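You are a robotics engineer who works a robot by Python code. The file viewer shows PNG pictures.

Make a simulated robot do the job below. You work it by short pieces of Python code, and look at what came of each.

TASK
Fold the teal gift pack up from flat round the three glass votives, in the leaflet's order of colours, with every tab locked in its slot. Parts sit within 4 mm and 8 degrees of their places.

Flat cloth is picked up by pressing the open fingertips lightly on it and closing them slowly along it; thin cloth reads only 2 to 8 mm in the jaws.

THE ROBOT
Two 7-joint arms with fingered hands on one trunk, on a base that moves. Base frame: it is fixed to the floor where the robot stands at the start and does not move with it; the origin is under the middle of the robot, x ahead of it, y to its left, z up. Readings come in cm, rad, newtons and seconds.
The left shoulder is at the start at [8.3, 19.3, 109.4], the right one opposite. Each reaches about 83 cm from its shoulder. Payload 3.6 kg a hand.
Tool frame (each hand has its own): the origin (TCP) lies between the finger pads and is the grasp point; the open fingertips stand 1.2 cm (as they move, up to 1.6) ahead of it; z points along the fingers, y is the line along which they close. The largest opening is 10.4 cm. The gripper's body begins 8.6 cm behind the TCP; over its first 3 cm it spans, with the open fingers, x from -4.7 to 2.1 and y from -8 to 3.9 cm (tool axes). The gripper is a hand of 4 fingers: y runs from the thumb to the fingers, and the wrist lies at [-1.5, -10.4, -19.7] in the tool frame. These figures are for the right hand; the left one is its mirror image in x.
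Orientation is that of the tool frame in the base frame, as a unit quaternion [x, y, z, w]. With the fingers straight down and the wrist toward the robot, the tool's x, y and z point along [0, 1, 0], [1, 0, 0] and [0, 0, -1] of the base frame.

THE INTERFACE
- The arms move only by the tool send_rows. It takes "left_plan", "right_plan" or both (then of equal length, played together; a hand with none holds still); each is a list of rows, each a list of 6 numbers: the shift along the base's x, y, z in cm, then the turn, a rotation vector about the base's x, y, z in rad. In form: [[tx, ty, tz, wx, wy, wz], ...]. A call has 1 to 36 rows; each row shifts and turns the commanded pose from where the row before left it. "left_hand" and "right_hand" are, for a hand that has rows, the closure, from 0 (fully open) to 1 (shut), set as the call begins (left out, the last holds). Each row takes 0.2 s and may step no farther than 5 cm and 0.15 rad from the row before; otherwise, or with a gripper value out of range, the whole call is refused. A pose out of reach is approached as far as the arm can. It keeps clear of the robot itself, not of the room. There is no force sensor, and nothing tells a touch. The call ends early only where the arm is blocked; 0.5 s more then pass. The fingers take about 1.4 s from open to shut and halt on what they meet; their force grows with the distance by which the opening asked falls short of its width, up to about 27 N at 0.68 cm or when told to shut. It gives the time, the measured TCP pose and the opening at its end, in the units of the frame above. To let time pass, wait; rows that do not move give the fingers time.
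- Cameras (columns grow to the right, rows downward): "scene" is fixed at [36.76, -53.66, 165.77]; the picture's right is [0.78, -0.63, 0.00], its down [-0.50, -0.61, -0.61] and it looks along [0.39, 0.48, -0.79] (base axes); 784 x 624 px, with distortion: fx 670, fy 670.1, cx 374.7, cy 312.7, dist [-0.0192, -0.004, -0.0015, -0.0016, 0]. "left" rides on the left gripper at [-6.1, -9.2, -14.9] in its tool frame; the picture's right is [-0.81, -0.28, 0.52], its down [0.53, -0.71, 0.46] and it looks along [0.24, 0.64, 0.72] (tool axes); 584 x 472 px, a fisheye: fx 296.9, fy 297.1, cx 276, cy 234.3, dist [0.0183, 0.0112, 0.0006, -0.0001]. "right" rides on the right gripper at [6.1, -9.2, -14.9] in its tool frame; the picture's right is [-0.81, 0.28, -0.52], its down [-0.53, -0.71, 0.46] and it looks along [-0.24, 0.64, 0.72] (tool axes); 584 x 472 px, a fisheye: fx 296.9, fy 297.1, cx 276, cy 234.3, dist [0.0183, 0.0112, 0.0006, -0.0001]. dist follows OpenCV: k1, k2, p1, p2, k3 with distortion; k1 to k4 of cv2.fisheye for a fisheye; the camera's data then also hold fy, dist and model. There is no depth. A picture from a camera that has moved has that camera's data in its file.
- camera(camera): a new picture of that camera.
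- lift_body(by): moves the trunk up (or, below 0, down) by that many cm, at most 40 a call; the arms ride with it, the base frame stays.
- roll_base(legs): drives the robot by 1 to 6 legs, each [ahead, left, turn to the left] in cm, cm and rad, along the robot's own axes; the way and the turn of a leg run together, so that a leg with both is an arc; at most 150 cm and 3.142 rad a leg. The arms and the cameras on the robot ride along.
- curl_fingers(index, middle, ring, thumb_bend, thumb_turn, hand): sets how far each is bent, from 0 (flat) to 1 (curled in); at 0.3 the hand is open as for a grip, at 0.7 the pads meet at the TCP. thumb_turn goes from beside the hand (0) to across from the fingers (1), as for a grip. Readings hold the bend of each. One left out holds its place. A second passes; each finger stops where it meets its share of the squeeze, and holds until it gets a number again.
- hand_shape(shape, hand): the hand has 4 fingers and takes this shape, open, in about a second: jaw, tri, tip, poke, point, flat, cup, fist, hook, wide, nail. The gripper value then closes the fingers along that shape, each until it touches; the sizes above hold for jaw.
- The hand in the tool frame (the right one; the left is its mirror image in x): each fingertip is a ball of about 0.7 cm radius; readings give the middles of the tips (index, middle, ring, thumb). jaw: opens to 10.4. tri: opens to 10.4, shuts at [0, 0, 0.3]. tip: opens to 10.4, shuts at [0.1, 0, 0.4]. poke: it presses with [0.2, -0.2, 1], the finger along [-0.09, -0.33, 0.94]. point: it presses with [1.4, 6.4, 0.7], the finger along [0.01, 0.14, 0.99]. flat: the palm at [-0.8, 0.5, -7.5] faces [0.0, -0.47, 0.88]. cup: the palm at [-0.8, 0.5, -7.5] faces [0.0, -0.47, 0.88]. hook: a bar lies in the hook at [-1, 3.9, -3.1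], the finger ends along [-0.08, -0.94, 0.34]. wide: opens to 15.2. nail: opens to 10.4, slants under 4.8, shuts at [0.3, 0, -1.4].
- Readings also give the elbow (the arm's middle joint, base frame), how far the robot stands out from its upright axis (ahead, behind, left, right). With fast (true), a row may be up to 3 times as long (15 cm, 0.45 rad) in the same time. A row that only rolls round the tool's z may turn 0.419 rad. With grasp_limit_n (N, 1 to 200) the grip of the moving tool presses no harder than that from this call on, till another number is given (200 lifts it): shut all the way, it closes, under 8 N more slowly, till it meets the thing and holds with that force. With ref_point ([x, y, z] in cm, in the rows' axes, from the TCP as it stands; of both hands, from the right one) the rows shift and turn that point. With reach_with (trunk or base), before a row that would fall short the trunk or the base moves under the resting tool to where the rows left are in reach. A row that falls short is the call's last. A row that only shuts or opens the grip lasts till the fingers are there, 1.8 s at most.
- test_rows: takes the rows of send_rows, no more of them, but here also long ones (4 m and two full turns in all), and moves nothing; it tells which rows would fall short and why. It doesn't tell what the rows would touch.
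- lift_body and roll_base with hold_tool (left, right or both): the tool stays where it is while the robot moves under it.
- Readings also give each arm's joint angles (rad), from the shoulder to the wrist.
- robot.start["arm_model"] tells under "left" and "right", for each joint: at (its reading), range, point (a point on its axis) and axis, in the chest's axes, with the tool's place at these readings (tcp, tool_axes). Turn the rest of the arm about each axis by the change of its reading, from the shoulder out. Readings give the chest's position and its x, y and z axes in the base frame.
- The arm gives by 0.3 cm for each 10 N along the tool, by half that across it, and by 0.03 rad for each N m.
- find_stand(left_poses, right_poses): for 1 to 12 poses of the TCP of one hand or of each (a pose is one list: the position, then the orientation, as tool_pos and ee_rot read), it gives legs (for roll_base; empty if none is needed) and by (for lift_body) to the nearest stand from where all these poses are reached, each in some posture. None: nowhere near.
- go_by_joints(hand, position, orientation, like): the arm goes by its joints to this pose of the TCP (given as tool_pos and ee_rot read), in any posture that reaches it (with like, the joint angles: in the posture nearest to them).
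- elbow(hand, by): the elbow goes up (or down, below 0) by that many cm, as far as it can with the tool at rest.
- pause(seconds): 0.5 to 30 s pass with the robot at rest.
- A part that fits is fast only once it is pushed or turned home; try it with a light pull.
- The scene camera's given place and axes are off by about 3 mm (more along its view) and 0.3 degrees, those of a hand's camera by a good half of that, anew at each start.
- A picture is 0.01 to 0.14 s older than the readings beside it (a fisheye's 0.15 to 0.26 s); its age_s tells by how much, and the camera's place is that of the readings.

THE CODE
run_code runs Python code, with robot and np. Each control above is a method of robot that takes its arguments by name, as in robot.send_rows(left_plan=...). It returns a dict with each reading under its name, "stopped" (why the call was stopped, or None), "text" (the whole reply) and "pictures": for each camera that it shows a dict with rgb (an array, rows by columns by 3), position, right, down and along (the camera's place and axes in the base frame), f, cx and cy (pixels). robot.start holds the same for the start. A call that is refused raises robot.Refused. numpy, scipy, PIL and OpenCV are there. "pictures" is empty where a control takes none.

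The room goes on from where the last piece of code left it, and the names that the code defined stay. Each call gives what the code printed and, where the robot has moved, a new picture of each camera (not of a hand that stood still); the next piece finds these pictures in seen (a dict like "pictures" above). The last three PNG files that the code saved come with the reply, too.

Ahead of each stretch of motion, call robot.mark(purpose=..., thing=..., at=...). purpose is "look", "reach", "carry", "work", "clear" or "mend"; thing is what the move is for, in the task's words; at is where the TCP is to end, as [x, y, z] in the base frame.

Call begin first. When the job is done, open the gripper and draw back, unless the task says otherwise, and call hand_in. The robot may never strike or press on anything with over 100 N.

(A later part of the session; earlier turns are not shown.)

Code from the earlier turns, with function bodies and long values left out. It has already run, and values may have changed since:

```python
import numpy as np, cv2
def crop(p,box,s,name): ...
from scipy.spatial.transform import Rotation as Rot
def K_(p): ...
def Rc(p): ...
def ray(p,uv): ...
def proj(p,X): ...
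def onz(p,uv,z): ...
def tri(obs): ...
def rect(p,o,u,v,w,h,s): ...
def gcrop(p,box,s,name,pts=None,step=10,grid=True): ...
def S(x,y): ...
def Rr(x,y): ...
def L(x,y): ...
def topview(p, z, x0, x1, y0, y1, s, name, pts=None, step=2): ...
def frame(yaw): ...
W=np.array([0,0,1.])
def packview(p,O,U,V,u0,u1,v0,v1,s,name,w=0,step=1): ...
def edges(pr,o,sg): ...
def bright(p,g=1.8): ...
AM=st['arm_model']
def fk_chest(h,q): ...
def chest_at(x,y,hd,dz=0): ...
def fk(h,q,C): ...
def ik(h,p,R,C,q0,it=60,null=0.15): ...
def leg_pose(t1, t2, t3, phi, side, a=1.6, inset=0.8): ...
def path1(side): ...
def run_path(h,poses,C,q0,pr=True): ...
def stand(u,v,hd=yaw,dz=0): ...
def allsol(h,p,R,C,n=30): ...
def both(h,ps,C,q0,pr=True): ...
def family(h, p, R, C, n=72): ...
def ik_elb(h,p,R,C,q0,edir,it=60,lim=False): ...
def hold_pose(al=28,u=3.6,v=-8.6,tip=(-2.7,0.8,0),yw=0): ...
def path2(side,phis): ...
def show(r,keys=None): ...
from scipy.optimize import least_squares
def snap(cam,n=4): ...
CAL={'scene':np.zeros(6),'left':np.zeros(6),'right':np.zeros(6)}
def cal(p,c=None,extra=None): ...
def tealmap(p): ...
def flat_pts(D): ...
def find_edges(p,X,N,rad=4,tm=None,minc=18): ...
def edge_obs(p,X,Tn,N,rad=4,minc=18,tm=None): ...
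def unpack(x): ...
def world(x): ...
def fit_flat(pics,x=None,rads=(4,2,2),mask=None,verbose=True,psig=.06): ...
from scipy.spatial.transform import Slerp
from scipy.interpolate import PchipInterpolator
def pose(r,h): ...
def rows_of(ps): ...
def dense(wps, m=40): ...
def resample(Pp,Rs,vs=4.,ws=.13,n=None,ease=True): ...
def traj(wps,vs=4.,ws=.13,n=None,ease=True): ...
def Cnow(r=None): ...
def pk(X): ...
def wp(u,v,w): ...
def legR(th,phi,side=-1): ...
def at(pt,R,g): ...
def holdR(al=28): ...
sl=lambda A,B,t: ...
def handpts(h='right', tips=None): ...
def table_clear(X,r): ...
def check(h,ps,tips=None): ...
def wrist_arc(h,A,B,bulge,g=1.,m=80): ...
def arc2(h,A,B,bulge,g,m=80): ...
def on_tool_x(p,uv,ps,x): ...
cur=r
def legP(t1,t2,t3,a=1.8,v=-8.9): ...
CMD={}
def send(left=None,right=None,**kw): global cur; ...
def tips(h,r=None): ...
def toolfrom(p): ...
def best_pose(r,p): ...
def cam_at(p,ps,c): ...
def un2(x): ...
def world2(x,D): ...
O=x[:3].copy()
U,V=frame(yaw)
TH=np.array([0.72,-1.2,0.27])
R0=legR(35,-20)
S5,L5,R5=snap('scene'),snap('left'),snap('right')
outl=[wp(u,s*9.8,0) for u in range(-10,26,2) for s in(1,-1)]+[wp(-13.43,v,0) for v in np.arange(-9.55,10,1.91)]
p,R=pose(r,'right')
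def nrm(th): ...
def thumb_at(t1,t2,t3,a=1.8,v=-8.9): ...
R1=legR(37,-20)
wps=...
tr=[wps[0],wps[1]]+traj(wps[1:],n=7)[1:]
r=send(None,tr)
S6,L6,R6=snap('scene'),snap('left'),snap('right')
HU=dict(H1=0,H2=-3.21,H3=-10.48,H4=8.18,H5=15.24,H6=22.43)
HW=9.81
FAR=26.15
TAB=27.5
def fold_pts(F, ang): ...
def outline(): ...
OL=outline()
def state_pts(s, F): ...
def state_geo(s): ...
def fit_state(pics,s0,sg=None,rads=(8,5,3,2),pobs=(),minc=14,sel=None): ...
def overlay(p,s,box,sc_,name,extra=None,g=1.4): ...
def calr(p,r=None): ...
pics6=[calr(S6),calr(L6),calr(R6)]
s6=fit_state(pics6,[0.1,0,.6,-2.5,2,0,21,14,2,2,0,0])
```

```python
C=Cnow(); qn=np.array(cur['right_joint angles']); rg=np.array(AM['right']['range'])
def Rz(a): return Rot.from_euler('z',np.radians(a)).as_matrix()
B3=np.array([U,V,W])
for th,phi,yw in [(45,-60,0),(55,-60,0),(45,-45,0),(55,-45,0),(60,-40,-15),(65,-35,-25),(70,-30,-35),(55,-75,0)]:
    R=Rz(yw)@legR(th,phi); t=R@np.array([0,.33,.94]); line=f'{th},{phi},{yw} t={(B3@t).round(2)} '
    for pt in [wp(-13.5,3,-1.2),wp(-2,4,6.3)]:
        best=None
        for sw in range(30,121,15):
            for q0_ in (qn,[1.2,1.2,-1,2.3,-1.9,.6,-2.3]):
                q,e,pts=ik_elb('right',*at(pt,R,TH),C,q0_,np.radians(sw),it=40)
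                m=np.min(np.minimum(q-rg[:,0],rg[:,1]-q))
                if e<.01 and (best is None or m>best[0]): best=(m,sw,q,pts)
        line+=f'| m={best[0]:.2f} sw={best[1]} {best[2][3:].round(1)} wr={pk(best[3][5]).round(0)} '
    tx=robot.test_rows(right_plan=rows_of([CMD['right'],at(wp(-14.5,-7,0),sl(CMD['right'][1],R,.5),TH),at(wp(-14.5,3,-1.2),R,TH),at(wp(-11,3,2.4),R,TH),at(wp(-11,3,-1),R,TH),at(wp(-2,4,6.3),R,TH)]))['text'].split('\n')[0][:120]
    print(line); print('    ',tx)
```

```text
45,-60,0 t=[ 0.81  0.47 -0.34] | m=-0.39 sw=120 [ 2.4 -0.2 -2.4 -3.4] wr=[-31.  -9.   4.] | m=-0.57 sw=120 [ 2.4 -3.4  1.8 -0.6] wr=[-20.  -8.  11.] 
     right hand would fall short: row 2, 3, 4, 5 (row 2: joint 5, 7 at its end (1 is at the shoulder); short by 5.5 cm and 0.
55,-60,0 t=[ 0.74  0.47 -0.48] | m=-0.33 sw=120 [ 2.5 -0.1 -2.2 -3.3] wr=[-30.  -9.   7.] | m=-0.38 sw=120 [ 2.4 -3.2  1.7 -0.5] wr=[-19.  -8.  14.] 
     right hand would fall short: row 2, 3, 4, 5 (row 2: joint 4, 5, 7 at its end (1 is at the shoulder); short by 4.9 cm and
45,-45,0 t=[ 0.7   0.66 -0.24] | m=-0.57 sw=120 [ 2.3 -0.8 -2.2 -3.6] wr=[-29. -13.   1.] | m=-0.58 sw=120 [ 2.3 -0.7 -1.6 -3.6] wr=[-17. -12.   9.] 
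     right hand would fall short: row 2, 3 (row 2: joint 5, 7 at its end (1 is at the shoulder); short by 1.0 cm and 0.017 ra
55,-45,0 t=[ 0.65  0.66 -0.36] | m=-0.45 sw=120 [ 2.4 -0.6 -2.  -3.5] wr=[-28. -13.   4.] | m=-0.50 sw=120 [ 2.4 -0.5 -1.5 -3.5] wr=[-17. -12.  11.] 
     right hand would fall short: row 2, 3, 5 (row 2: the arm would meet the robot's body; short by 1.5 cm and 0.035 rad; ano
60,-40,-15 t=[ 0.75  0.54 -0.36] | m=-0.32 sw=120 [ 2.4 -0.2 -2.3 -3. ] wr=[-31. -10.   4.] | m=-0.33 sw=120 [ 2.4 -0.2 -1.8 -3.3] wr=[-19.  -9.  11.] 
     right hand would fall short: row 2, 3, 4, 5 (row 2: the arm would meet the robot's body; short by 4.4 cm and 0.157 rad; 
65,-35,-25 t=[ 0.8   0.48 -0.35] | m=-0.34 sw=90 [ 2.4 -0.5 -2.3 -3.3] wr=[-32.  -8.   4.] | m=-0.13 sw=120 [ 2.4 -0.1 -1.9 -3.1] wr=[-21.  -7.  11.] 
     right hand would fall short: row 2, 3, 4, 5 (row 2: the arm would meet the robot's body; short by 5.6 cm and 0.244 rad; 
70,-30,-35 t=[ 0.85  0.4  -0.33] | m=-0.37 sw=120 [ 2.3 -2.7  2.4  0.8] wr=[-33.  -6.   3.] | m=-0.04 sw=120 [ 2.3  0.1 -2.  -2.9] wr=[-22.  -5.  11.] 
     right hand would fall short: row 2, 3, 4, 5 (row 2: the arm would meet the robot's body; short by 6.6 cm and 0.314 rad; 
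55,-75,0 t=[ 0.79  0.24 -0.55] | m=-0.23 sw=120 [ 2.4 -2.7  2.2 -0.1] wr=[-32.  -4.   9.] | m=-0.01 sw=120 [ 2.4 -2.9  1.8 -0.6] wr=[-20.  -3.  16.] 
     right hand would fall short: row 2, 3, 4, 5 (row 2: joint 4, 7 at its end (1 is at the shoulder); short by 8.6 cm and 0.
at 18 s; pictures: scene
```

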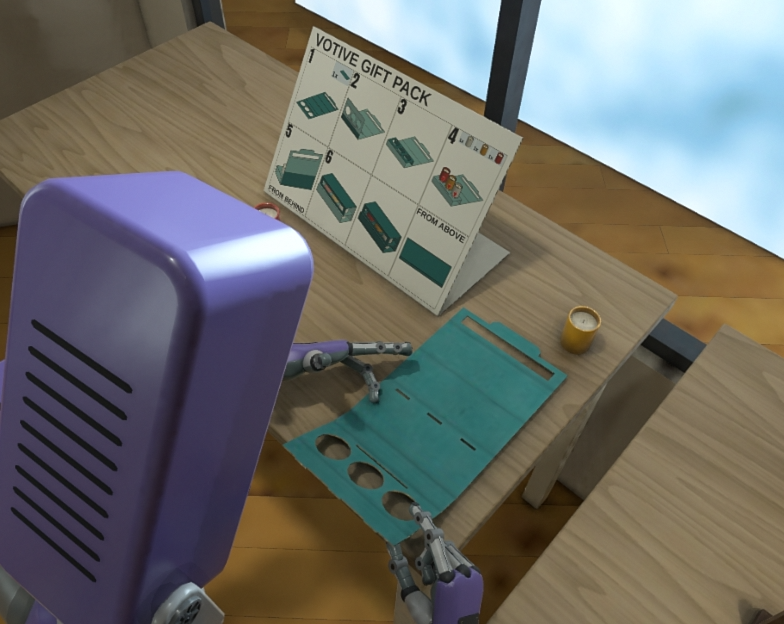

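```python
R2=legR(55,-10)
tr=traj([CMD['right'],at(wp(-12.6,-9.2,4.2),legR(40,-19),TH),at(wp(-15,-11,3.2),legR(47,-15),TH),at(wp(-18,-14,4),R2,TH)],vs=2.5)
print(check('right',tr,np.array([[-2.8,2.9,-2.6]])))
robot.mark(purpose='clear',thing='teal gift pack',at=list(tr[-1][0]))
r=send(None,tr); print(pk(tips('left'))); show(r,['tips','bend'])
S7,L7,R7=snap('scene'),snap('left'),snap('right'); r7=cur
pics7=[calr(S7),calr(L7),calr(R7)]
for h1 in (3,10,18):
    s7=fit_state(pics7[:2],[0.4,0.1,0,0,0,0.3,h1,2,0,0,0,0],rads=(12,8,5,3,2))
```

```text
[(3.9, 3), (3.9, 3), (3.3, 4), (3.2, 6), (3.7, 6), (4.3, 6), (4.7, 6)]
left pk [1.28 7.34 3.13] err [ 0.08 -0.02  0.17] [-0.001 -0.009  0.005] q [ 0.51  0.72 -0.08  2.17  1.28 -0.82  0.72] w 16.63
right pk [-16.45 -14.33   4.17] err [0.19 0.06 0.02] [ 0.002  0.    -0.004] q [ 0.16  1.34 -0.72  2.24 -2.45 -0.85 -2.31] w 4.4
stopped None t 20.2
[[11.036  9.073  5.437]
 [11.834  9.627  3.144]
 [ 3.611  8.466  0.789]
 [-3.161 10.013 16.726]]
left_bend [0.0, 0.0, 0.57, 0.1, 0.0]
left_fingertips [[-1.17, 9.78, -2.53], [1.12, 10.56, -1.94], [2.61, 2.31, 0.12], [-10.79, -4.31, -8.76]]
right_bend [0.42, 0.95, 0.95, 0.6, 1.0]
right_fingertips [[0.65, 4.31, 0.44], [-0.89, -1.3, -4.9], [-2.48, -1.55, -5.45], [-0.16, -1.51, 0.01]]
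[280, 195] med 0.17 pos [ 0.41  0.08 -0.15] rot [-0.1 -0.1  0.6] H [ 1.6 -0.1  0.  -0.1  0.2  0.6]
[280, 195] med 0.17 pos [ 0.41  0.08 -0.15] rot [-0.1 -0.1  0.6] H [ 1.6 -0.1  0.  -0.1  0.2  0.6]
[280, 195] med 0.17 pos [ 0.41  0.08 -0.15] rot [-0.1 -0.1  0.6] H [ 1.6 -0.1  0.  -0.1  0.2  0.6]
at 20 s; pictures: scene, right
```

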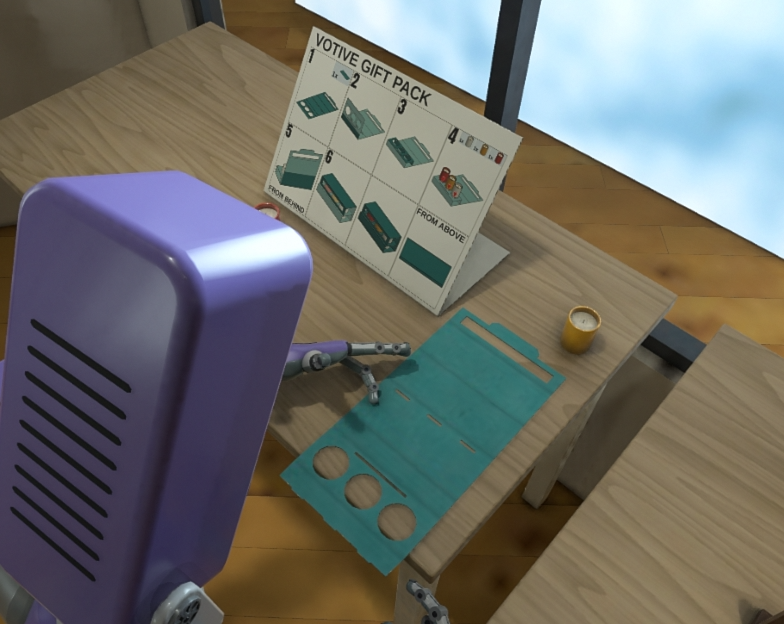

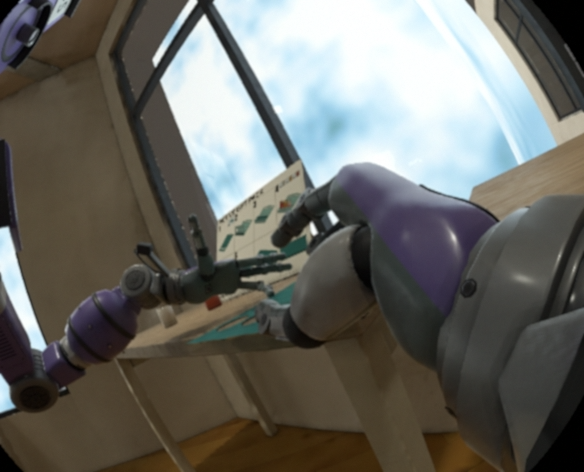

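```python
robot.mark(purpose='reach',thing='teal gift pack: inner wall crease',at=list(wp(-14,3,-1)))
r=robot.curl_fingers(index=0.95,middle=0.05,ring=0.95,thumb_bend=0.25,thumb_turn=1.0,hand='right'); cur=r; show(r,['right_f','right_b'])
MID=np.array([-1.12,9.95,-1.4])
def fingR(yawd,pitch,roll,f=(0,.72,.69)):
    # finger direction: yaw to the left of u, pitch up; pad up at roll 0, turned toward the robot's side by roll
    f=np.array(f,float); f/=np.linalg.norm(f); pad=np.array([0,-f[2],f[1]]); A=np.array([f,pad,np.cross(f,pad)]).T
    a,b=np.radians([yawd,pitch]); d=np.cos(b)*(np.cos(a)*U+np.sin(a)*V)+np.sin(b)*W; up=W-(W@d)*d; up/=np.linalg.norm(up)
    pd=Rot.from_rotvec(-d*np.radians(roll)).apply(up)
    return np.array([d,pd,np.cross(d,pd)]).T@A.T
C=Cnow(); qn=np.array(cur['right_joint angles'])
for yw,pi_,ro in [(60,0,35),(60,0,10),(65,0,50),(55,0,35),(65,5,20)]:
    R=fingR(yw,pi_,ro); line=f'{yw},{pi_},{ro} pad={(B3@R@np.array([0,-.69,.72])).round(2)} '
    for pt in [wp(-13.5,3,-1.2),wp(-2,5,6.3)]:
        best=None
        for sw in range(30,121,15):
            for q0_ in (qn,[1.2,1.2,-1,2.3,-1.9,.6,-1.3]):
                q,e,pts=ik_elb('right',*at(pt,R,MID),C,q0_,np.radians(sw),it=40)
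                m=np.min(np.minimum(q-rg[:,0],rg[:,1]-q))
                if e<.01 and (best is None or m>best[0]): best=(m,sw,q,pts)
        line+=f'| m={best[0]:.2f} sw={best[1]} {best[2][3:].round(1)} wr={pk(best[3][5]).round(0)} '
    tx=robot.test_rows(right_plan=rows_of([CMD['right'],at(wp(-15.5,2,-1.2),R,MID),at(wp(-13,3,-1.2),R,MID),at(wp(-9,3,2.4),R,MID),at(wp(-10,4,-1),R,MID),at(wp(-2,5,6.3),R,MID),at(wp(3,5,6.3),R,MID)]))['text'].split('\n')[0][:150]
    print(line); print('    ',tx)
```

```text
right_bend [0.78, 0.74, 0.95, 0.3, 0.97]
right_fingertips [[0.53, -0.8, -0.95], [-1.0, 1.03, -1.38], [-2.48, -1.55, -5.45], [0.1, -6.4, -0.03]]
60,0,35 pad=[-0.5   0.29  0.82] | m=0.20 sw=60 [ 2.3 -2.5 -0.3 -1. ] wr=[-28. -20.  -1.] | m=0.18 sw=30 [ 2.3 -1.7  0.4 -1.6] wr=[-16. -18.   7.] 
     every row is in reach
60,0,10 pad=[-0.15  0.09  0.98] | m=0.19 sw=60 [ 2.3 -2.4 -0.4 -0.7] wr=[-28. -20.  -0.] | m=0.18 sw=30 [ 2.3 -1.7  0.4 -1.1] wr=[-16. -18.   7.] 
     every row is in reach
65,0,50 pad=[-0.69  0.32  0.64] | m=0.23 sw=75 [ 2.3 -2.6 -0.4 -1.1] wr=[-26. -21.  -1.] | m=0.24 sw=30 [ 2.3 -1.5  0.6 -2. ] wr=[-14. -19.   7.] 
     every row is in reach
55,0,35 pad=[-0.47  0.33  0.82] | m=0.18 sw=45 [ 2.3 -2.3 -0.3 -1.3] wr=[-30. -19.  -1.] | m=0.14 sw=30 [ 2.4 -2.   0.3 -1.4] wr=[-18. -17.   7.] 
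     every row is in reach
65,5,20 pad=[-0.34  0.07  0.93] | m=0.30 sw=90 [ 2.2 -2.2 -0.7 -0.9] wr=[-26. -22.  -3.] | m=0.30 sw=75 [ 2.2 -2.2 -0.4 -0.6] wr=[-14. -20.   5.] 
     every row is in reach
at 21 s; pictures: scene
```

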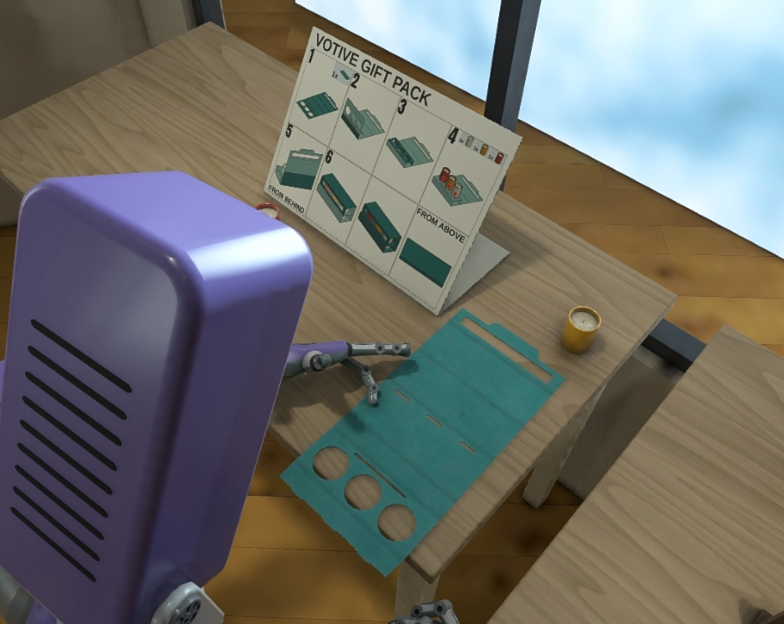

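```python
RP=fingR(60,0,35); RH=holdR(44)
land=state_pts(s7,np.array([[-7.7,3.0]]))[0]; lu,lv,_=pk(land); print(lu,lv)
RING=np.array([2.75,2.38,0.0])
tl=traj([CMD['left'],at(wp(3.2,8.5,1.9),holdR(),RING),at(wp(-2.5,5.5,2.6),holdR(37),RING),at(wp(lu+.3,lv+.1,1.9),RH,RING),at(wp(lu,lv,1.0),RH,RING)],n=11)
tl+=[at(wp(lu,lv,.55),RH,RING),at(wp(lu,lv,.5),RH,RING),at(wp(lu-.55,lv,.5),RH,RING),at(wp(lu-1.1,lv,.5),RH,RING),at(wp(lu-1.1,lv,.27),RH,RING)]
m0=CMD['right'][0]+CMD['right'][1]@MID; print(pk(m0))
tt=np.linspace(0,1,60); Pm=PchipInterpolator([0,.5,1],[m0,wp(-15.5,-7,6),wp(-17,2,-1.3)])(tt); Rs=Slerp([0,1],Rot.from_matrix([CMD['right'][1],RP]))(tt)
tr=resample(Pm-Rs.apply(MID),Rs,n=16)
print(np.abs(rows_of(tr)).max(0)); print(check('right',tr,np.array([MID,[-2.8,2.9,-2.6],[0.6,2,-2.4],[0,-6.4,0]])))
print(pk(tr[-1][0]+tr[-1][1]@np.array([0,-6.4,0])),pk(tl[-1][0]+np.array(cur['left_fingertips'])@RH.T))
tx=robot.test_rows(left_plan=rows_of(tl),right_plan=rows_of(tr))['text']; print(tx[:200])
if tx.startswith('every'):
    robot.mark(purpose='reach',thing='teal gift pack: inner wall crease',at=list(tr[-1][0]))
    r=send(tl,tr); print(pk(tips('left')),pk(tips('right'))); show(r,['tips','bend'])
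```

```text
-7.315795982315736 3.0041339347516307
[ -7.993 -15.964   9.149]
[1.906 0.92  0.667 0.036 0.098 0.03 ]
[(4.7, 6), (5.6, 6), (7.0, 6), (8.2, 8), (8.2, 8), (8.2, 8), (8.3, 8), (8.3, 8), (8.2, 8), (8.0, 8), (7.9, 8), (7.7, 8), (7.6, 8), (7.5, 8), (7.4, 8), (7.3, 8), (7.3, 8)]
[-27.745  -4.309   9.437] [[ -1.016   2.101   4.847]
 [ -0.236   3.267   2.79 ]
 [ -8.516   2.864   0.357]
 [-15.106  -0.1    16.095]]
left hand would fall short: row 7, 8, 9, 10, 15 (row 7: joint 4 at its end (1 is at the shoulder); short by 1.2 cm and 0.017 rad; the last pose is in reach with the trunk moved by 10.0 cm; with reach_
at 21 s; pictures: scene
```

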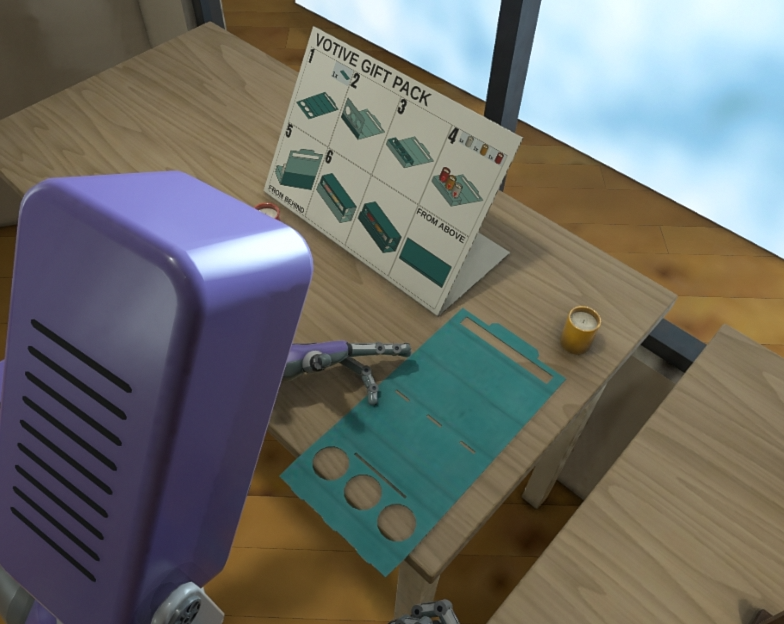

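```python
RH=Rz(-25)@holdR(38)
tl=traj([CMD['left'],at(wp(3.2,8.5,1.9),holdR(),RING),at(wp(-2.5,5.5,2.6),Rz(-14)@holdR(34),RING),at(wp(lu+.3,lv+.1,1.9),RH,RING),at(wp(lu,lv,1.0),RH,RING)],n=11)
tl+=[at(wp(lu,lv,.55),RH,RING),at(wp(lu,lv,.5),RH,RING),at(wp(lu-.55,lv,.5),RH,RING),at(wp(lu-1.1,lv,.5),RH,RING),at(wp(lu-1.1,lv,.28),RH,RING)]
print(pk(tl[-1][0]+np.array(cur['left_fingertips'])@RH.T)); print(check('left',tl))
tx=robot.test_rows(left_plan=rows_of(tl),right_plan=rows_of(tr))['text']; print(tx[:200])
if tx.startswith('every'):
    robot.mark(purpose='reach',thing='teal gift pack: inner wall crease',at=list(tr[-1][0]))
    r=send(tl,tr); print(pk(tips('left')),pk(tips('right'))); show(r,['tips','bend'])
```

```text
[[ -1.887  -0.504   4.927]
 [ -0.78    0.023   2.759]
 [ -8.561   2.929   0.381]
 [-15.085   4.533  16.343]]
[(1.7, 6), (2.7, 6), (3.3, 6), (3.7, 6), (3.9, 6), (4.1, 6), (4.3, 6), (4.4, 6), (4.3, 6), (4.1, 6), (3.6, 6), (3.0, 6), (2.6, 6), (2.5, 6), (2.5, 6), (2.5, 6), (2.3, 6)]
every row is in reach
left fingertips at the last pose, as now bent (base frame): [[63.3, -25.6, 87.1], [64.3, -25.0, 84.8], [56.2, -23.0, 82.5], [49.5, -22.2, 98.5]]
right fingertips at the last pose
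left pk [-11.13   2.32   2.88] err [ 0.16 -0.16  0.43] [-0.004 -0.016 -0.003] q [ 0.46  0.86 -0.18  2.41  1.4  -0.96  0.53] w 16.64
right pk [-23.23  -1.55   5.88] err [0.   0.03 0.07] [0.002 0.    0.003] q [ 0.47  1.02 -1.25  2.35 -2.41 -0.42 -1.16] w 5.65
stopped None t 25.2
[[ -1.772  -0.673   5.523]
 [ -0.63   -0.161   3.369]
 [ -8.494   3.068   0.894]
 [-15.133   4.461  16.704]] [[-23.577  -6.238   4.027]
 [-16.978   2.061  -1.221]
 [-26.002  -5.588   2.105]
 [-27.685  -4.294   9.496]]
left_bend [0.0, 0.0, 0.61, 0.09, 0.0]
left_fingertips [[-1.17, 9.78, -2.53], [1.12, 10.56, -1.94], [2.7, 2.03, -0.17], [-10.79, -4.31, -8.76]]
right_bend [0.95, 0.05, 0.95, 0.33, 0.97]
right_fingertips [[0.61, -1.21, -4.87], [-1.1, 9.97, -1.4], [-2.48, -1.55, -5.45], [0.03, -6.36, 0.0]]
at 25 s; pictures: scene, right, left
```

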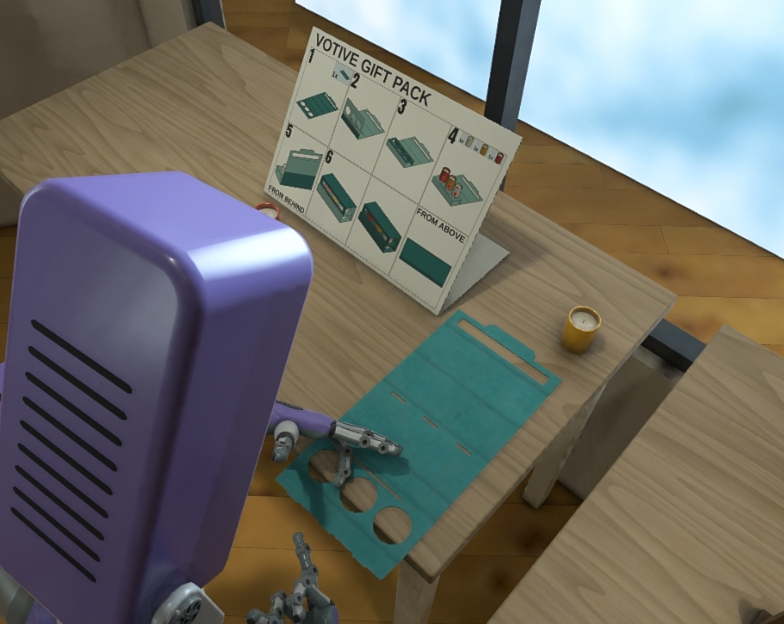

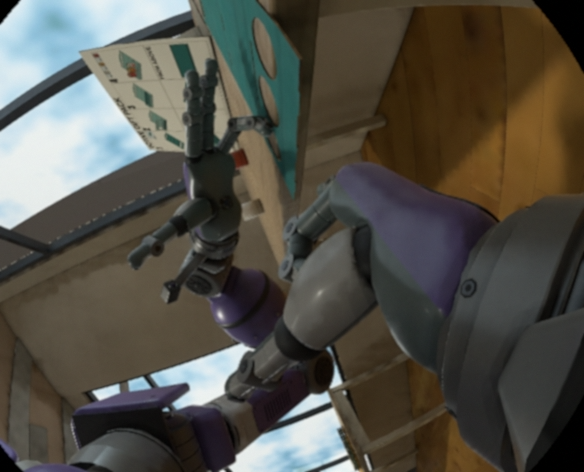

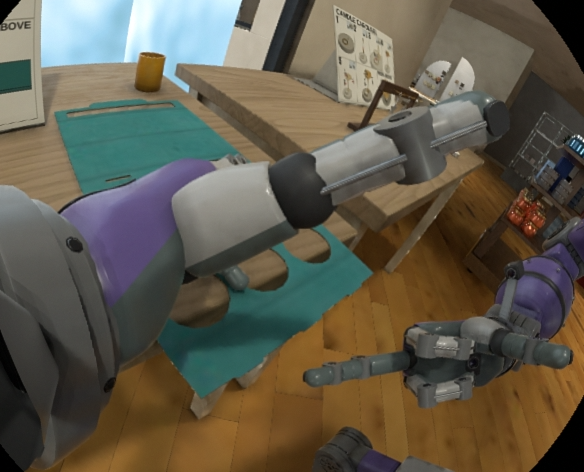

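```python
def look(s0,use=(0,1,2),**kw):
    global PICS
    PICS=[calr(snap(c_,3)) for c_ in('scene','left','right')]
    return fit_state([PICS[i] for i in use],s0,**kw)
def local(s,X):
    B=np.array([U,V,W]).T; Rm=B@Rot.from_rotvec(np.radians(s[3:6])).as_matrix(); return (np.array(X)-O-B@s[:3])@Rm
def glob(s,q):
    B=np.array([U,V,W]).T; Rm=B@Rot.from_rotvec(np.radians(s[3:6])).as_matrix(); return O+B@s[:3]+np.array(q,float)@Rm.T
s8=look([-.5,0,0,0,0,1,0,0,0,0,0,0])
print(local(s8,tips('left')[2]),local(s8,tips('right')[1]))
overlay(PICS[1],s8,(140,200,400,420),4,'a.png',extra=np.r_[tips('left'),tips('right')]); overlay(PICS[0],s8,(265,400,450,600),5,'b.png',extra=np.r_[tips('left'),tips('right')])
```

```text
[266, 198, 150] med 0.32 pos [-0.31  0.22  0.05] rot [0.2 0.  0.5] H [ 0.7 -0.8  1.1  0.3 -1.3  0.6]
[-8.163  2.921  0.834] [-16.655   1.986  -1.279]
at 25 s; pictures: a.png, b.png
```

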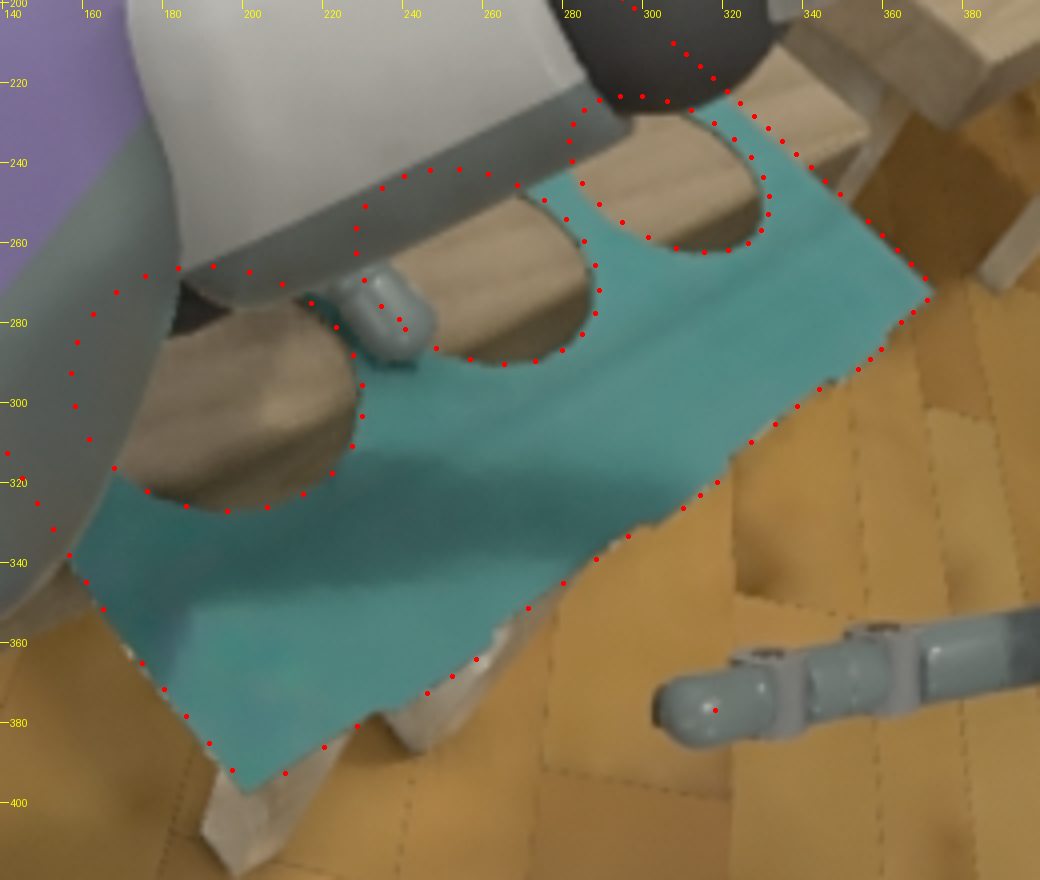

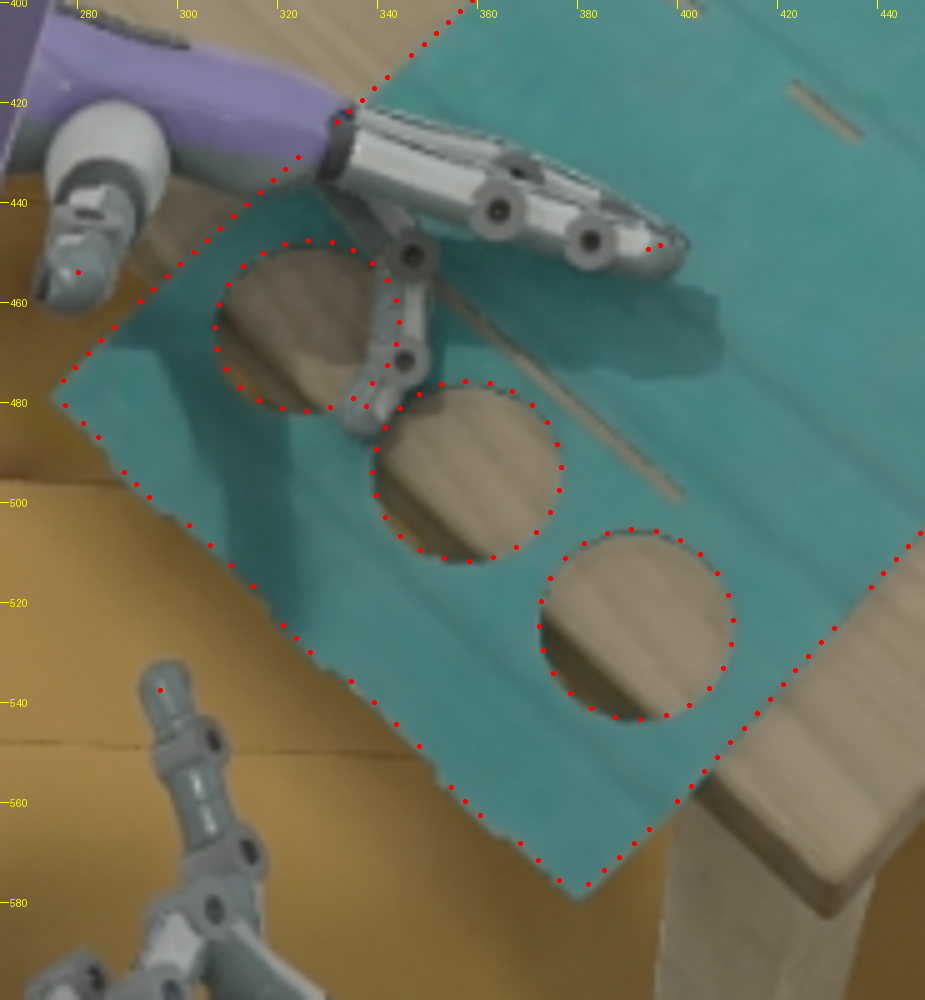

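```python
MID=np.array([-1.1,9.97,-1.4])
def front_pt(s,ang,k,a,v,off=0.78):
    # ball centre on the outer face of near panel k (1 wall,2 deck,3 leg), a from its hinge
    Ls=[3.21,7.27,2.95]; q=np.array([0,v,-0.07]); t=0
    for i in range(k):
        t+=np.radians(ang[i]); q=q+np.array([-np.cos(t),0,np.sin(t)])*(Ls[i] if i<k-1 else a)
    return glob(s,q+off*np.array([-np.sin(t),0,-np.cos(t)]))
sF=s8.copy(); sF[2:5]=0
wps=[CMD['right'],at(glob(sF,[-13.3,2.6,-1.25]),RP,MID)]+[at(front_pt(sF,[0,0,t],3,2.2,2.6),RP,MID) for t in (5,25,45,65,85)]
tr=traj(wps[:2],n=2,ease=False)+wps[2:]
robot.mark(purpose='work',thing='teal gift pack: crease the inner wall',at=list(tr[-1][0]))
r=send(None,tr); print(pk(tips('left')[2]),pk(tips('right')[1])); show(r,['tips','bend'])
s9=look(np.r_[s8[:6],0,0,80,0,0,0]); print(local(s9,tips('left')[2]),local(s9,tips('right')[1]))
overlay(PICS[1],s9,(140,200,400,420),4,'a.png',extra=np.r_[tips('left'),tips('right')])
```

```text
left pk [-11.14   2.47   3.18] err [ 0.15 -0.01  0.73] [-0.005 -0.026  0.002] q [ 0.47  0.86 -0.18  2.41  1.4  -0.95  0.53] w 16.64
right pk [-18.    -1.08   9.21] err [ 0.04 -0.22  0.05] [-0.011  0.018  0.003] q [ 0.53  1.   -1.08  2.42 -2.25 -0.24 -1.13] w 5.65
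stopped None t 27.2
[-8.223  2.788  0.978] [-12.097   2.781   2.232]
left_bend [0.0, 0.0, 0.56, 0.09, 0.0]
left_fingertips [[-1.17, 9.78, -2.53], [1.12, 10.56, -1.94], [2.72, 2.45, 0.21], [-10.79, -4.31, -8.76]]
right_bend [0.95, 0.06, 0.95, 0.33, 0.97]
right_fingertips [[0.61, -1.21, -4.87], [-1.22, 9.8, -0.97], [-2.48, -1.55, -5.45], [0.17, -6.38, 0.04]]
[234, 174, 111] med 0.27 pos [ 0.19 -0.52  0.05] rot [ 0.   0.  -2.3] H [ 0.3 -0.6 81.1  0.4 -0.3  0.7]
[-8.537  2.966  0.926] [-12.409   2.802   2.176]
at 28 s; pictures: scene, right, a.png
```

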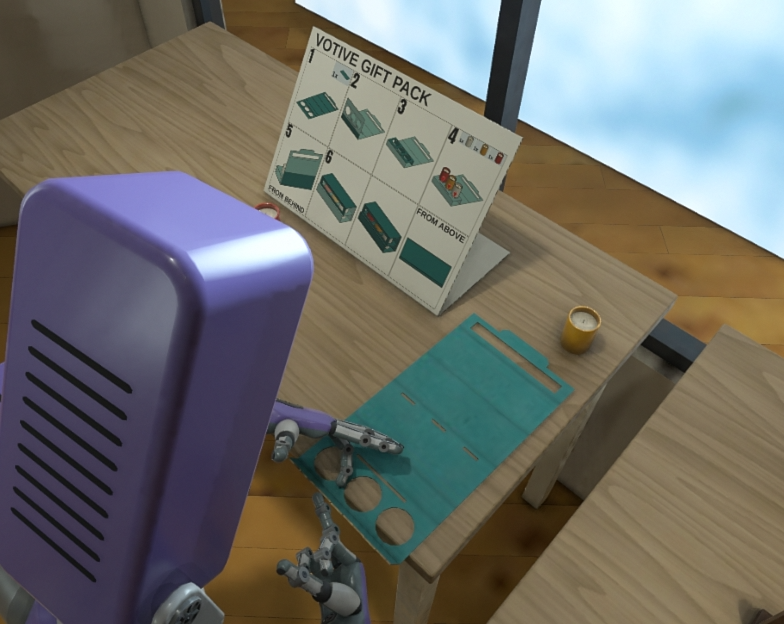

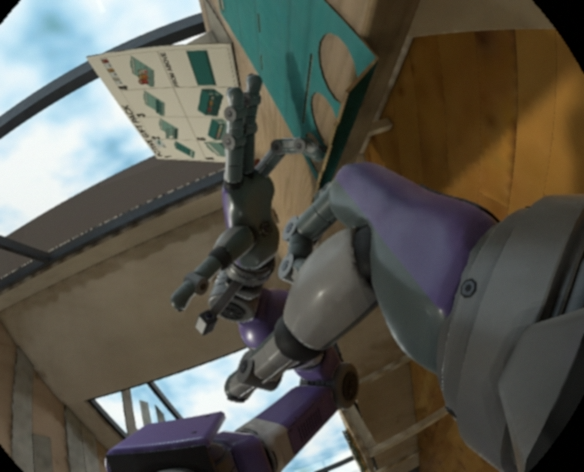

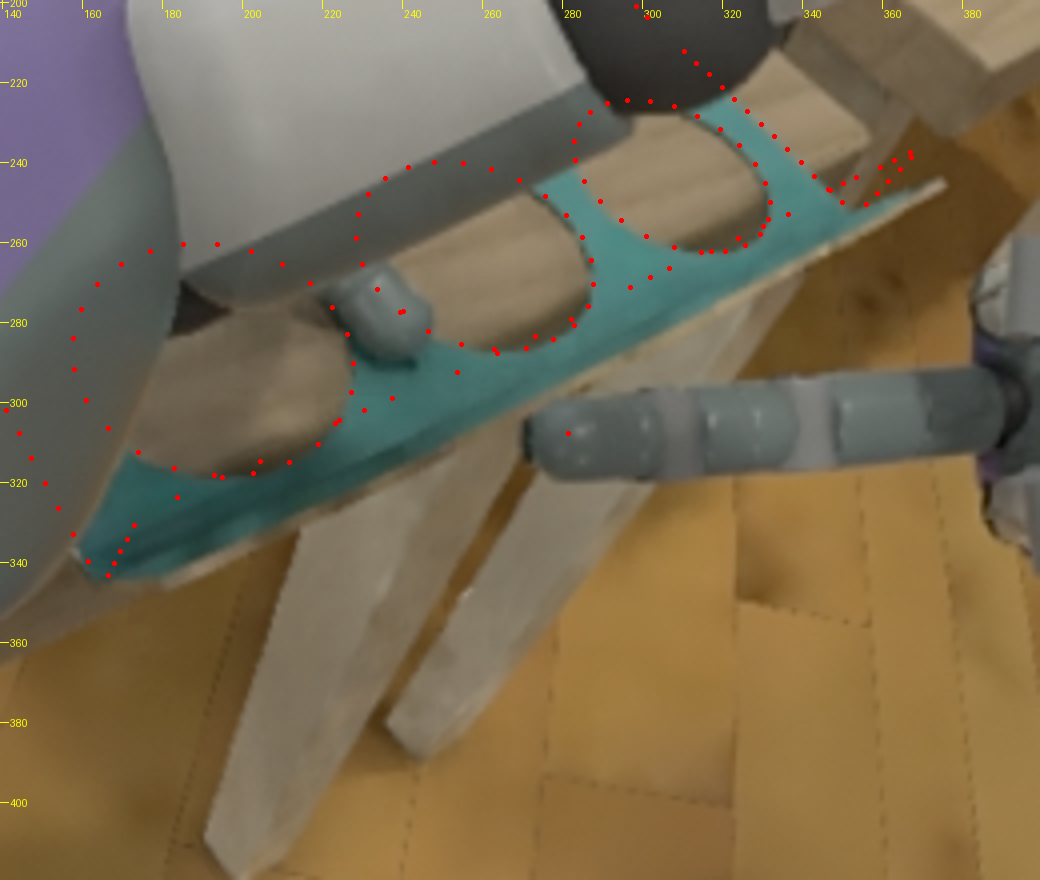

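```python
s9=fit_state(PICS,np.r_[s9[:6],0,0,62,0,0,0],rads=(5,3,2)); print(local(s9,tips('right')[1]),local(s9,front_pt(s9,s9[6:9],3,2.2,2.8)))
sF=s9.copy(); sF[2:5]=0
wps=[CMD['right']]+[at(front_pt(sF,[0,0,t],3,2.15,2.8,off=0.15),RP,MID) for t in (78,92,104,115,122)]
print(np.round(local(sF,[p+R@MID for p,R in wps]),2))
r=send(None,wps); print(pk(tips('left')[2]),pk(tips('right')[1])); show(r,['tips','bend'])
s10=look(np.r_[s9[:6],0,0,115,0,0,0]); print(local(s10,tips('left')[2]),local(s10,tips('right')[1]))
overlay(PICS[1],s10,(140,200,400,420),4,'a.png',extra=np.r_[tips('left'),tips('right')])
```

```text
[263, 194, 109] med 0.26 pos [ 0.19 -0.53  0.05] rot [ 0.   0.1 -2.3] H [ 0.1 -0.1 63.4  0.4 -0.3  0.7]
[-12.411   2.813   2.173] [-12.162   2.8     1.552]
[[-12.09   2.76   2.05]
 [-11.07   2.8    2.  ]
 [-10.55   2.8    2.08]
 [-10.11   2.8    2.05]
 [ -9.71   2.8    1.94]
 [ -9.47   2.8    1.83]]
left pk [-11.22   2.47   2.81] err [ 0.07 -0.01  0.36] [-0.002 -0.016  0.002] q [ 0.46  0.86 -0.18  2.41  1.4  -0.96  0.53] w 16.64
right pk [-15.48  -1.05   9.3 ] err [-0.06 -0.12  0.36] [0.003 0.002 0.002] q [ 0.65  0.98 -1.11  2.37 -2.26 -0.26 -1.05] w 5.65
stopped None t 29.1
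[-8.15   2.994  0.78 ] [-9.724  2.691  3.659]
left_bend [0.0, 0.0, 0.57, 0.08, 0.0]
left_fingertips [[-1.17, 9.78, -2.53], [1.12, 10.56, -1.94], [2.72, 2.53, -0.11], [-10.79, -4.31, -8.76]]
right_bend [0.95, 0.12, 0.95, 0.33, 0.97]
right_fingertips [[0.61, -1.21, -4.87], [-0.66, 8.85, -0.42], [-2.48, -1.55, -5.45], [0.07, -6.36, 0.0]]
[233, 153, 109] med 0.3 pos [ 0.13 -0.49 -0.05] rot [ 0.3  0.4 -2.6] H [  0.7  -0.4 104.7   0.9  -0.7   0.7]
[-8.437  3.114  0.752] [-10.018   2.758   3.621]
at 29 s; pictures: scene, right, a.png
```

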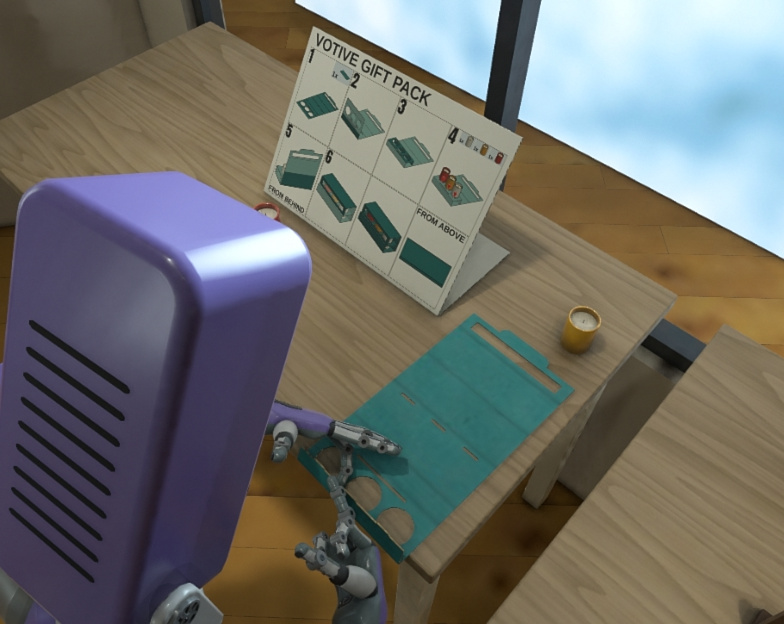

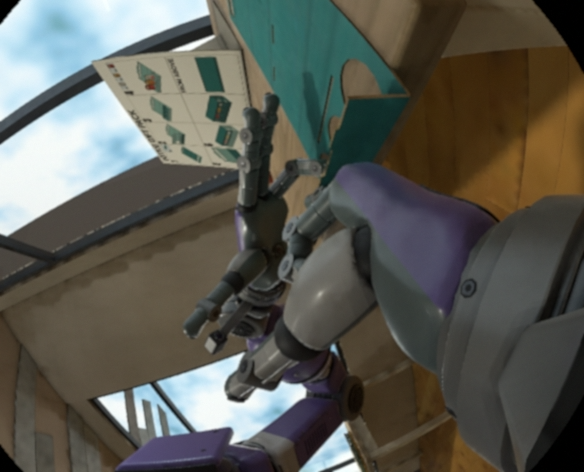

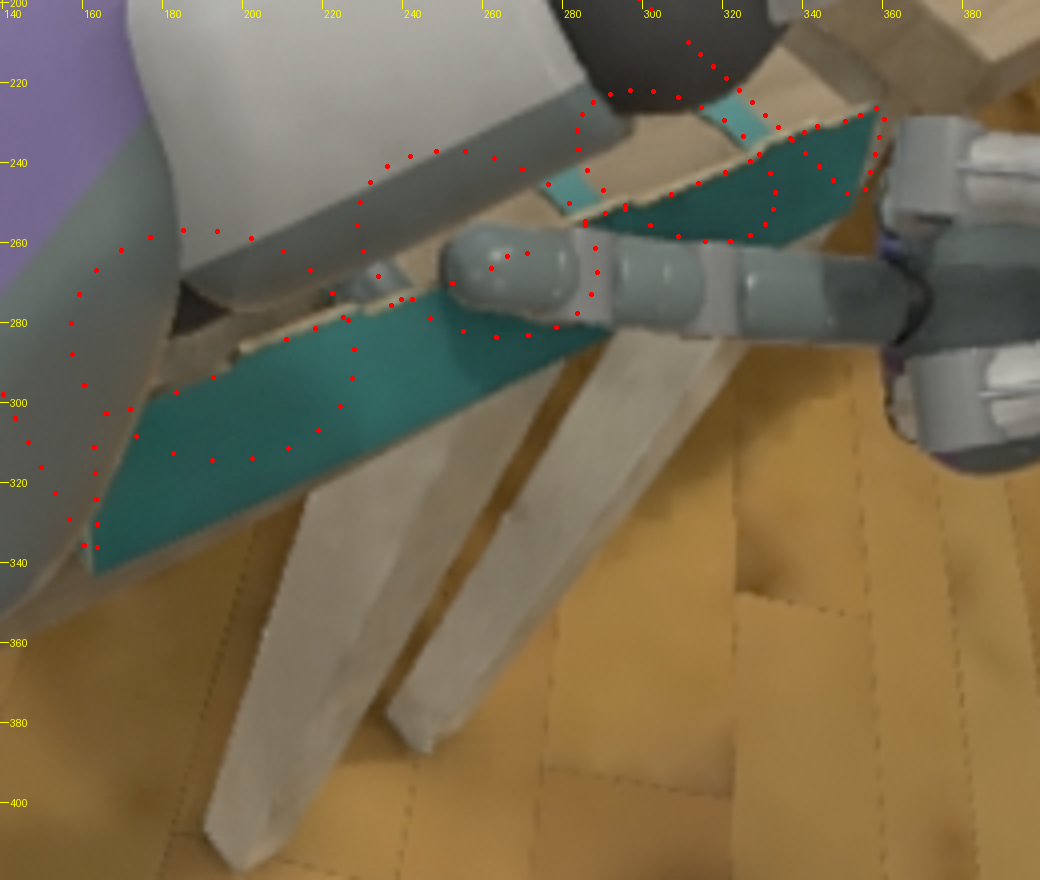

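```python
wps=[CMD['right']]+[at(glob(sF,q),RP,MID) for q in ([-10.4,2.8,1.9],[-11.6,2.8,1.9],[-12.8,2.8,1.7],[-13.5,2.8,1.4])]
r=send(None,wps); print(pk(tips('left')[2]),pk(tips('right')[1])); show(r,['tips','bend'])
PICS=[calr(snap(c_,3)) for c_ in('scene','left','right')]
for h in (45,60,75,90): s11=fit_state(PICS,np.r_[s10[:6],0,0,h,0,0,0],rads=(8,5,3,2))
```

```text
left pk [-11.14   2.28   3.17] err [ 0.15 -0.2   0.72] [-0.004 -0.021  0.001] q [ 0.47  0.86 -0.18  2.41  1.4  -0.96  0.53] w 16.64
right pk [-19.25  -0.95   8.47] err [ 0.2  -0.19 -0.04] [-0.    -0.001  0.   ] q [ 0.52  0.99 -1.13  2.41 -2.3  -0.29 -1.14] w 5.65
stopped None t 31.2
[-8.273  2.782  0.904] [-13.089   2.692   2.571]
left_bend [0.0, 0.0, 0.58, 0.08, 0.01]
left_fingertips [[-1.17, 9.78, -2.53], [1.12, 10.56, -1.94], [2.85, 2.34, 0.12], [-10.79, -4.31, -8.76]]
right_bend [0.95, 0.1, 0.95, 0.34, 0.97]
right_fingertips [[0.61, -1.21, -4.87], [-0.51, 9.24, -0.63], [-2.48, -1.55, -5.45], [0.07, -6.36, 0.0]]
[262, 168, 91] med 0.26 pos [ 0.07 -0.58  0.11] rot [-0.3 -0.1 -2.7] H [-3.   5.3 67.7  0.3 -0.   0.8]
[262, 168, 91] med 0.26 pos [ 0.07 -0.58  0.1 ] rot [-0.3 -0.1 -2.7] H [-3.   5.3 67.7  0.3 -0.   0.8]
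[262, 168, 91] med 0.26 pos [ 0.07 -0.58  0.1 ] rot [-0.3 -0.1 -2.7] H [-3.   5.2 67.8  0.3 -0.1  0.8]
[245, 173, 94] med 0.28 pos [ 0.07 -0.58  0.1 ] rot [-0.3 -0.2 -2.7] H [-2.7  4.8 91.1  0.3 -0.   0.8]
at 31 s; pictures: scene, right
```

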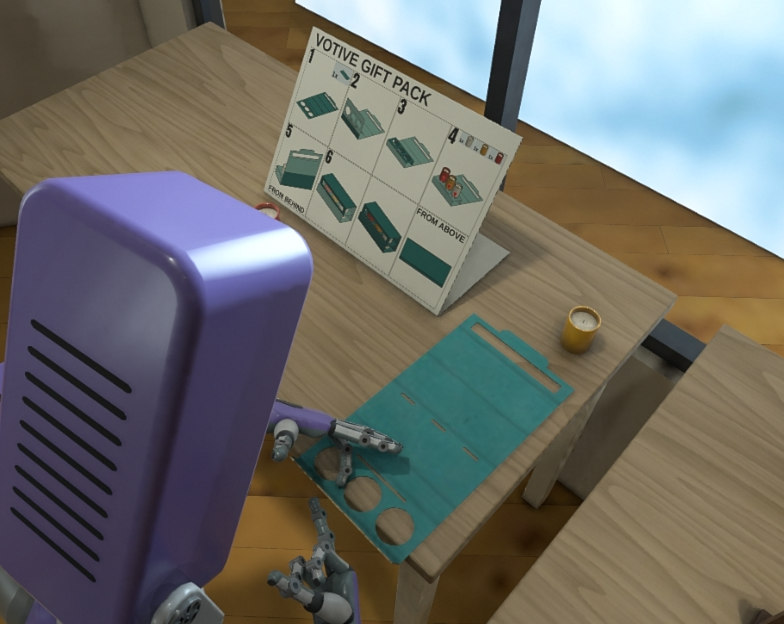

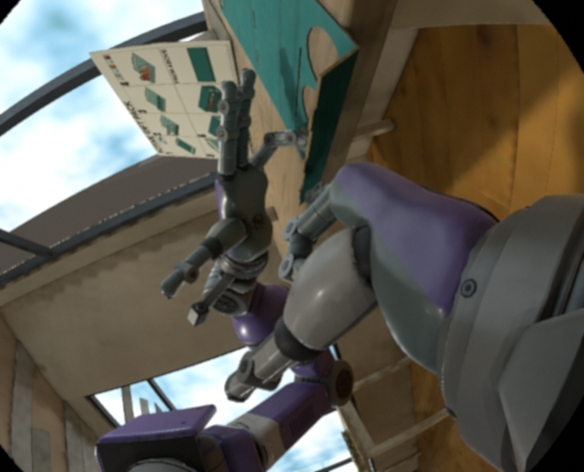

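```python
s11=fit_state(PICS,np.r_[s10[:6],0,0,68,0,0,0],sg=[1,1,.3,1,1,4,1,1,15,2,2,2],rads=(5,3,2))
sF=s11.copy(); sF[2:5]=0
ML=np.array([-0.62,8.65,-0.28]); M1=np.array([-0.55,9.0,-0.5])
wps=[CMD['right'],at(front_pt(sF,[0,0,70],3,2.0,2.8,off=.9),RP,M1),at(front_pt(sF,[0,0,85],3,2.0,2.8,off=.55),RP,(M1+ML)/2)]+[at(front_pt(sF,[0,0,t],3,2.05,2.8,off=0.45),RP,ML) for t in (98,110,119)]
print(np.round(local(sF,[p+R@MID for p,R in wps]),2)); print(check('right',wps,np.array([[-2.8,2.9,-2.6],[0.6,2,-2.4],[-1.1,3.3,-7.3]])))
r=send(None,wps); print(pk(tips('left')[2]),pk(tips('right')[1])); show(r,['tips','bend'])
s12=look(np.r_[s11[:6],0,0,115,0,0,0],sg=[1,1,.3,1,1,4,2,2,15,2,2,2]); print(local(s12,tips('left')[2]),local(s12,tips('right')[1]))
overlay(PICS[1],s12,(140,200,400,420),4,'a.png',extra=np.r_[tips('left'),tips('right')])
```

```text
[262, 163, 93] med 0.27 pos [ 0.06 -0.58  0.06] rot [-0.3 -0.5 -2.7] H [-0.7  2.1 69.6 -0.2  0.2  0.6]
[[-13.39   2.76   1.4 ]
 [-11.7    2.73   0.1 ]
 [-10.74   2.71   0.33]
 [-10.03   2.69   0.34]
 [ -9.59   2.69   0.32]
 [ -9.27   2.69   0.26]]
[(7.8, 7), (5.7, 7), (4.9, 7), (4.3, 7), (4.0, 7), (3.6, 7)]
left pk [-11.14   2.28   3.18] err [ 0.15 -0.2   0.73] [-0.002 -0.024  0.002] q [ 0.47  0.86 -0.18  2.41  1.4  -0.96  0.53] w 16.64
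right pk [-15.37  -1.12   7.31] err [-0.03 -0.08 -0.05] [-0.002  0.012  0.006] q [ 0.69  0.98 -1.18  2.31 -2.31 -0.3  -1.  ] w 5.65
stopped None t 32.7
[-8.166  2.701  0.974] [-10.179   2.923   1.836]
left_bend [0.0, 0.0, 0.57, 0.08, 0.01]
left_fingertips [[-1.17, 9.78, -2.53], [1.12, 10.56, -1.94], [2.79, 2.47, 0.12], [-10.79, -4.31, -8.76]]
right_bend [0.95, 0.14, 0.95, 0.34, 0.97]
right_fingertips [[0.61, -1.21, -4.87], [-1.0, 8.5, -0.03], [-2.48, -1.55, -5.45], [0.07, -6.36, 0.0]]
[237, 158, 100] med 0.15 pos [ 0.17 -0.61  0.04] rot [ 0.1 -0.1 -2.9] H [  0.5   0.2 115.9   0.1  -0.3   0.6]
[-8.486  2.888  0.94 ] [-10.507   3.009   1.805]
at 33 s; pictures: scene, right, a.png
```

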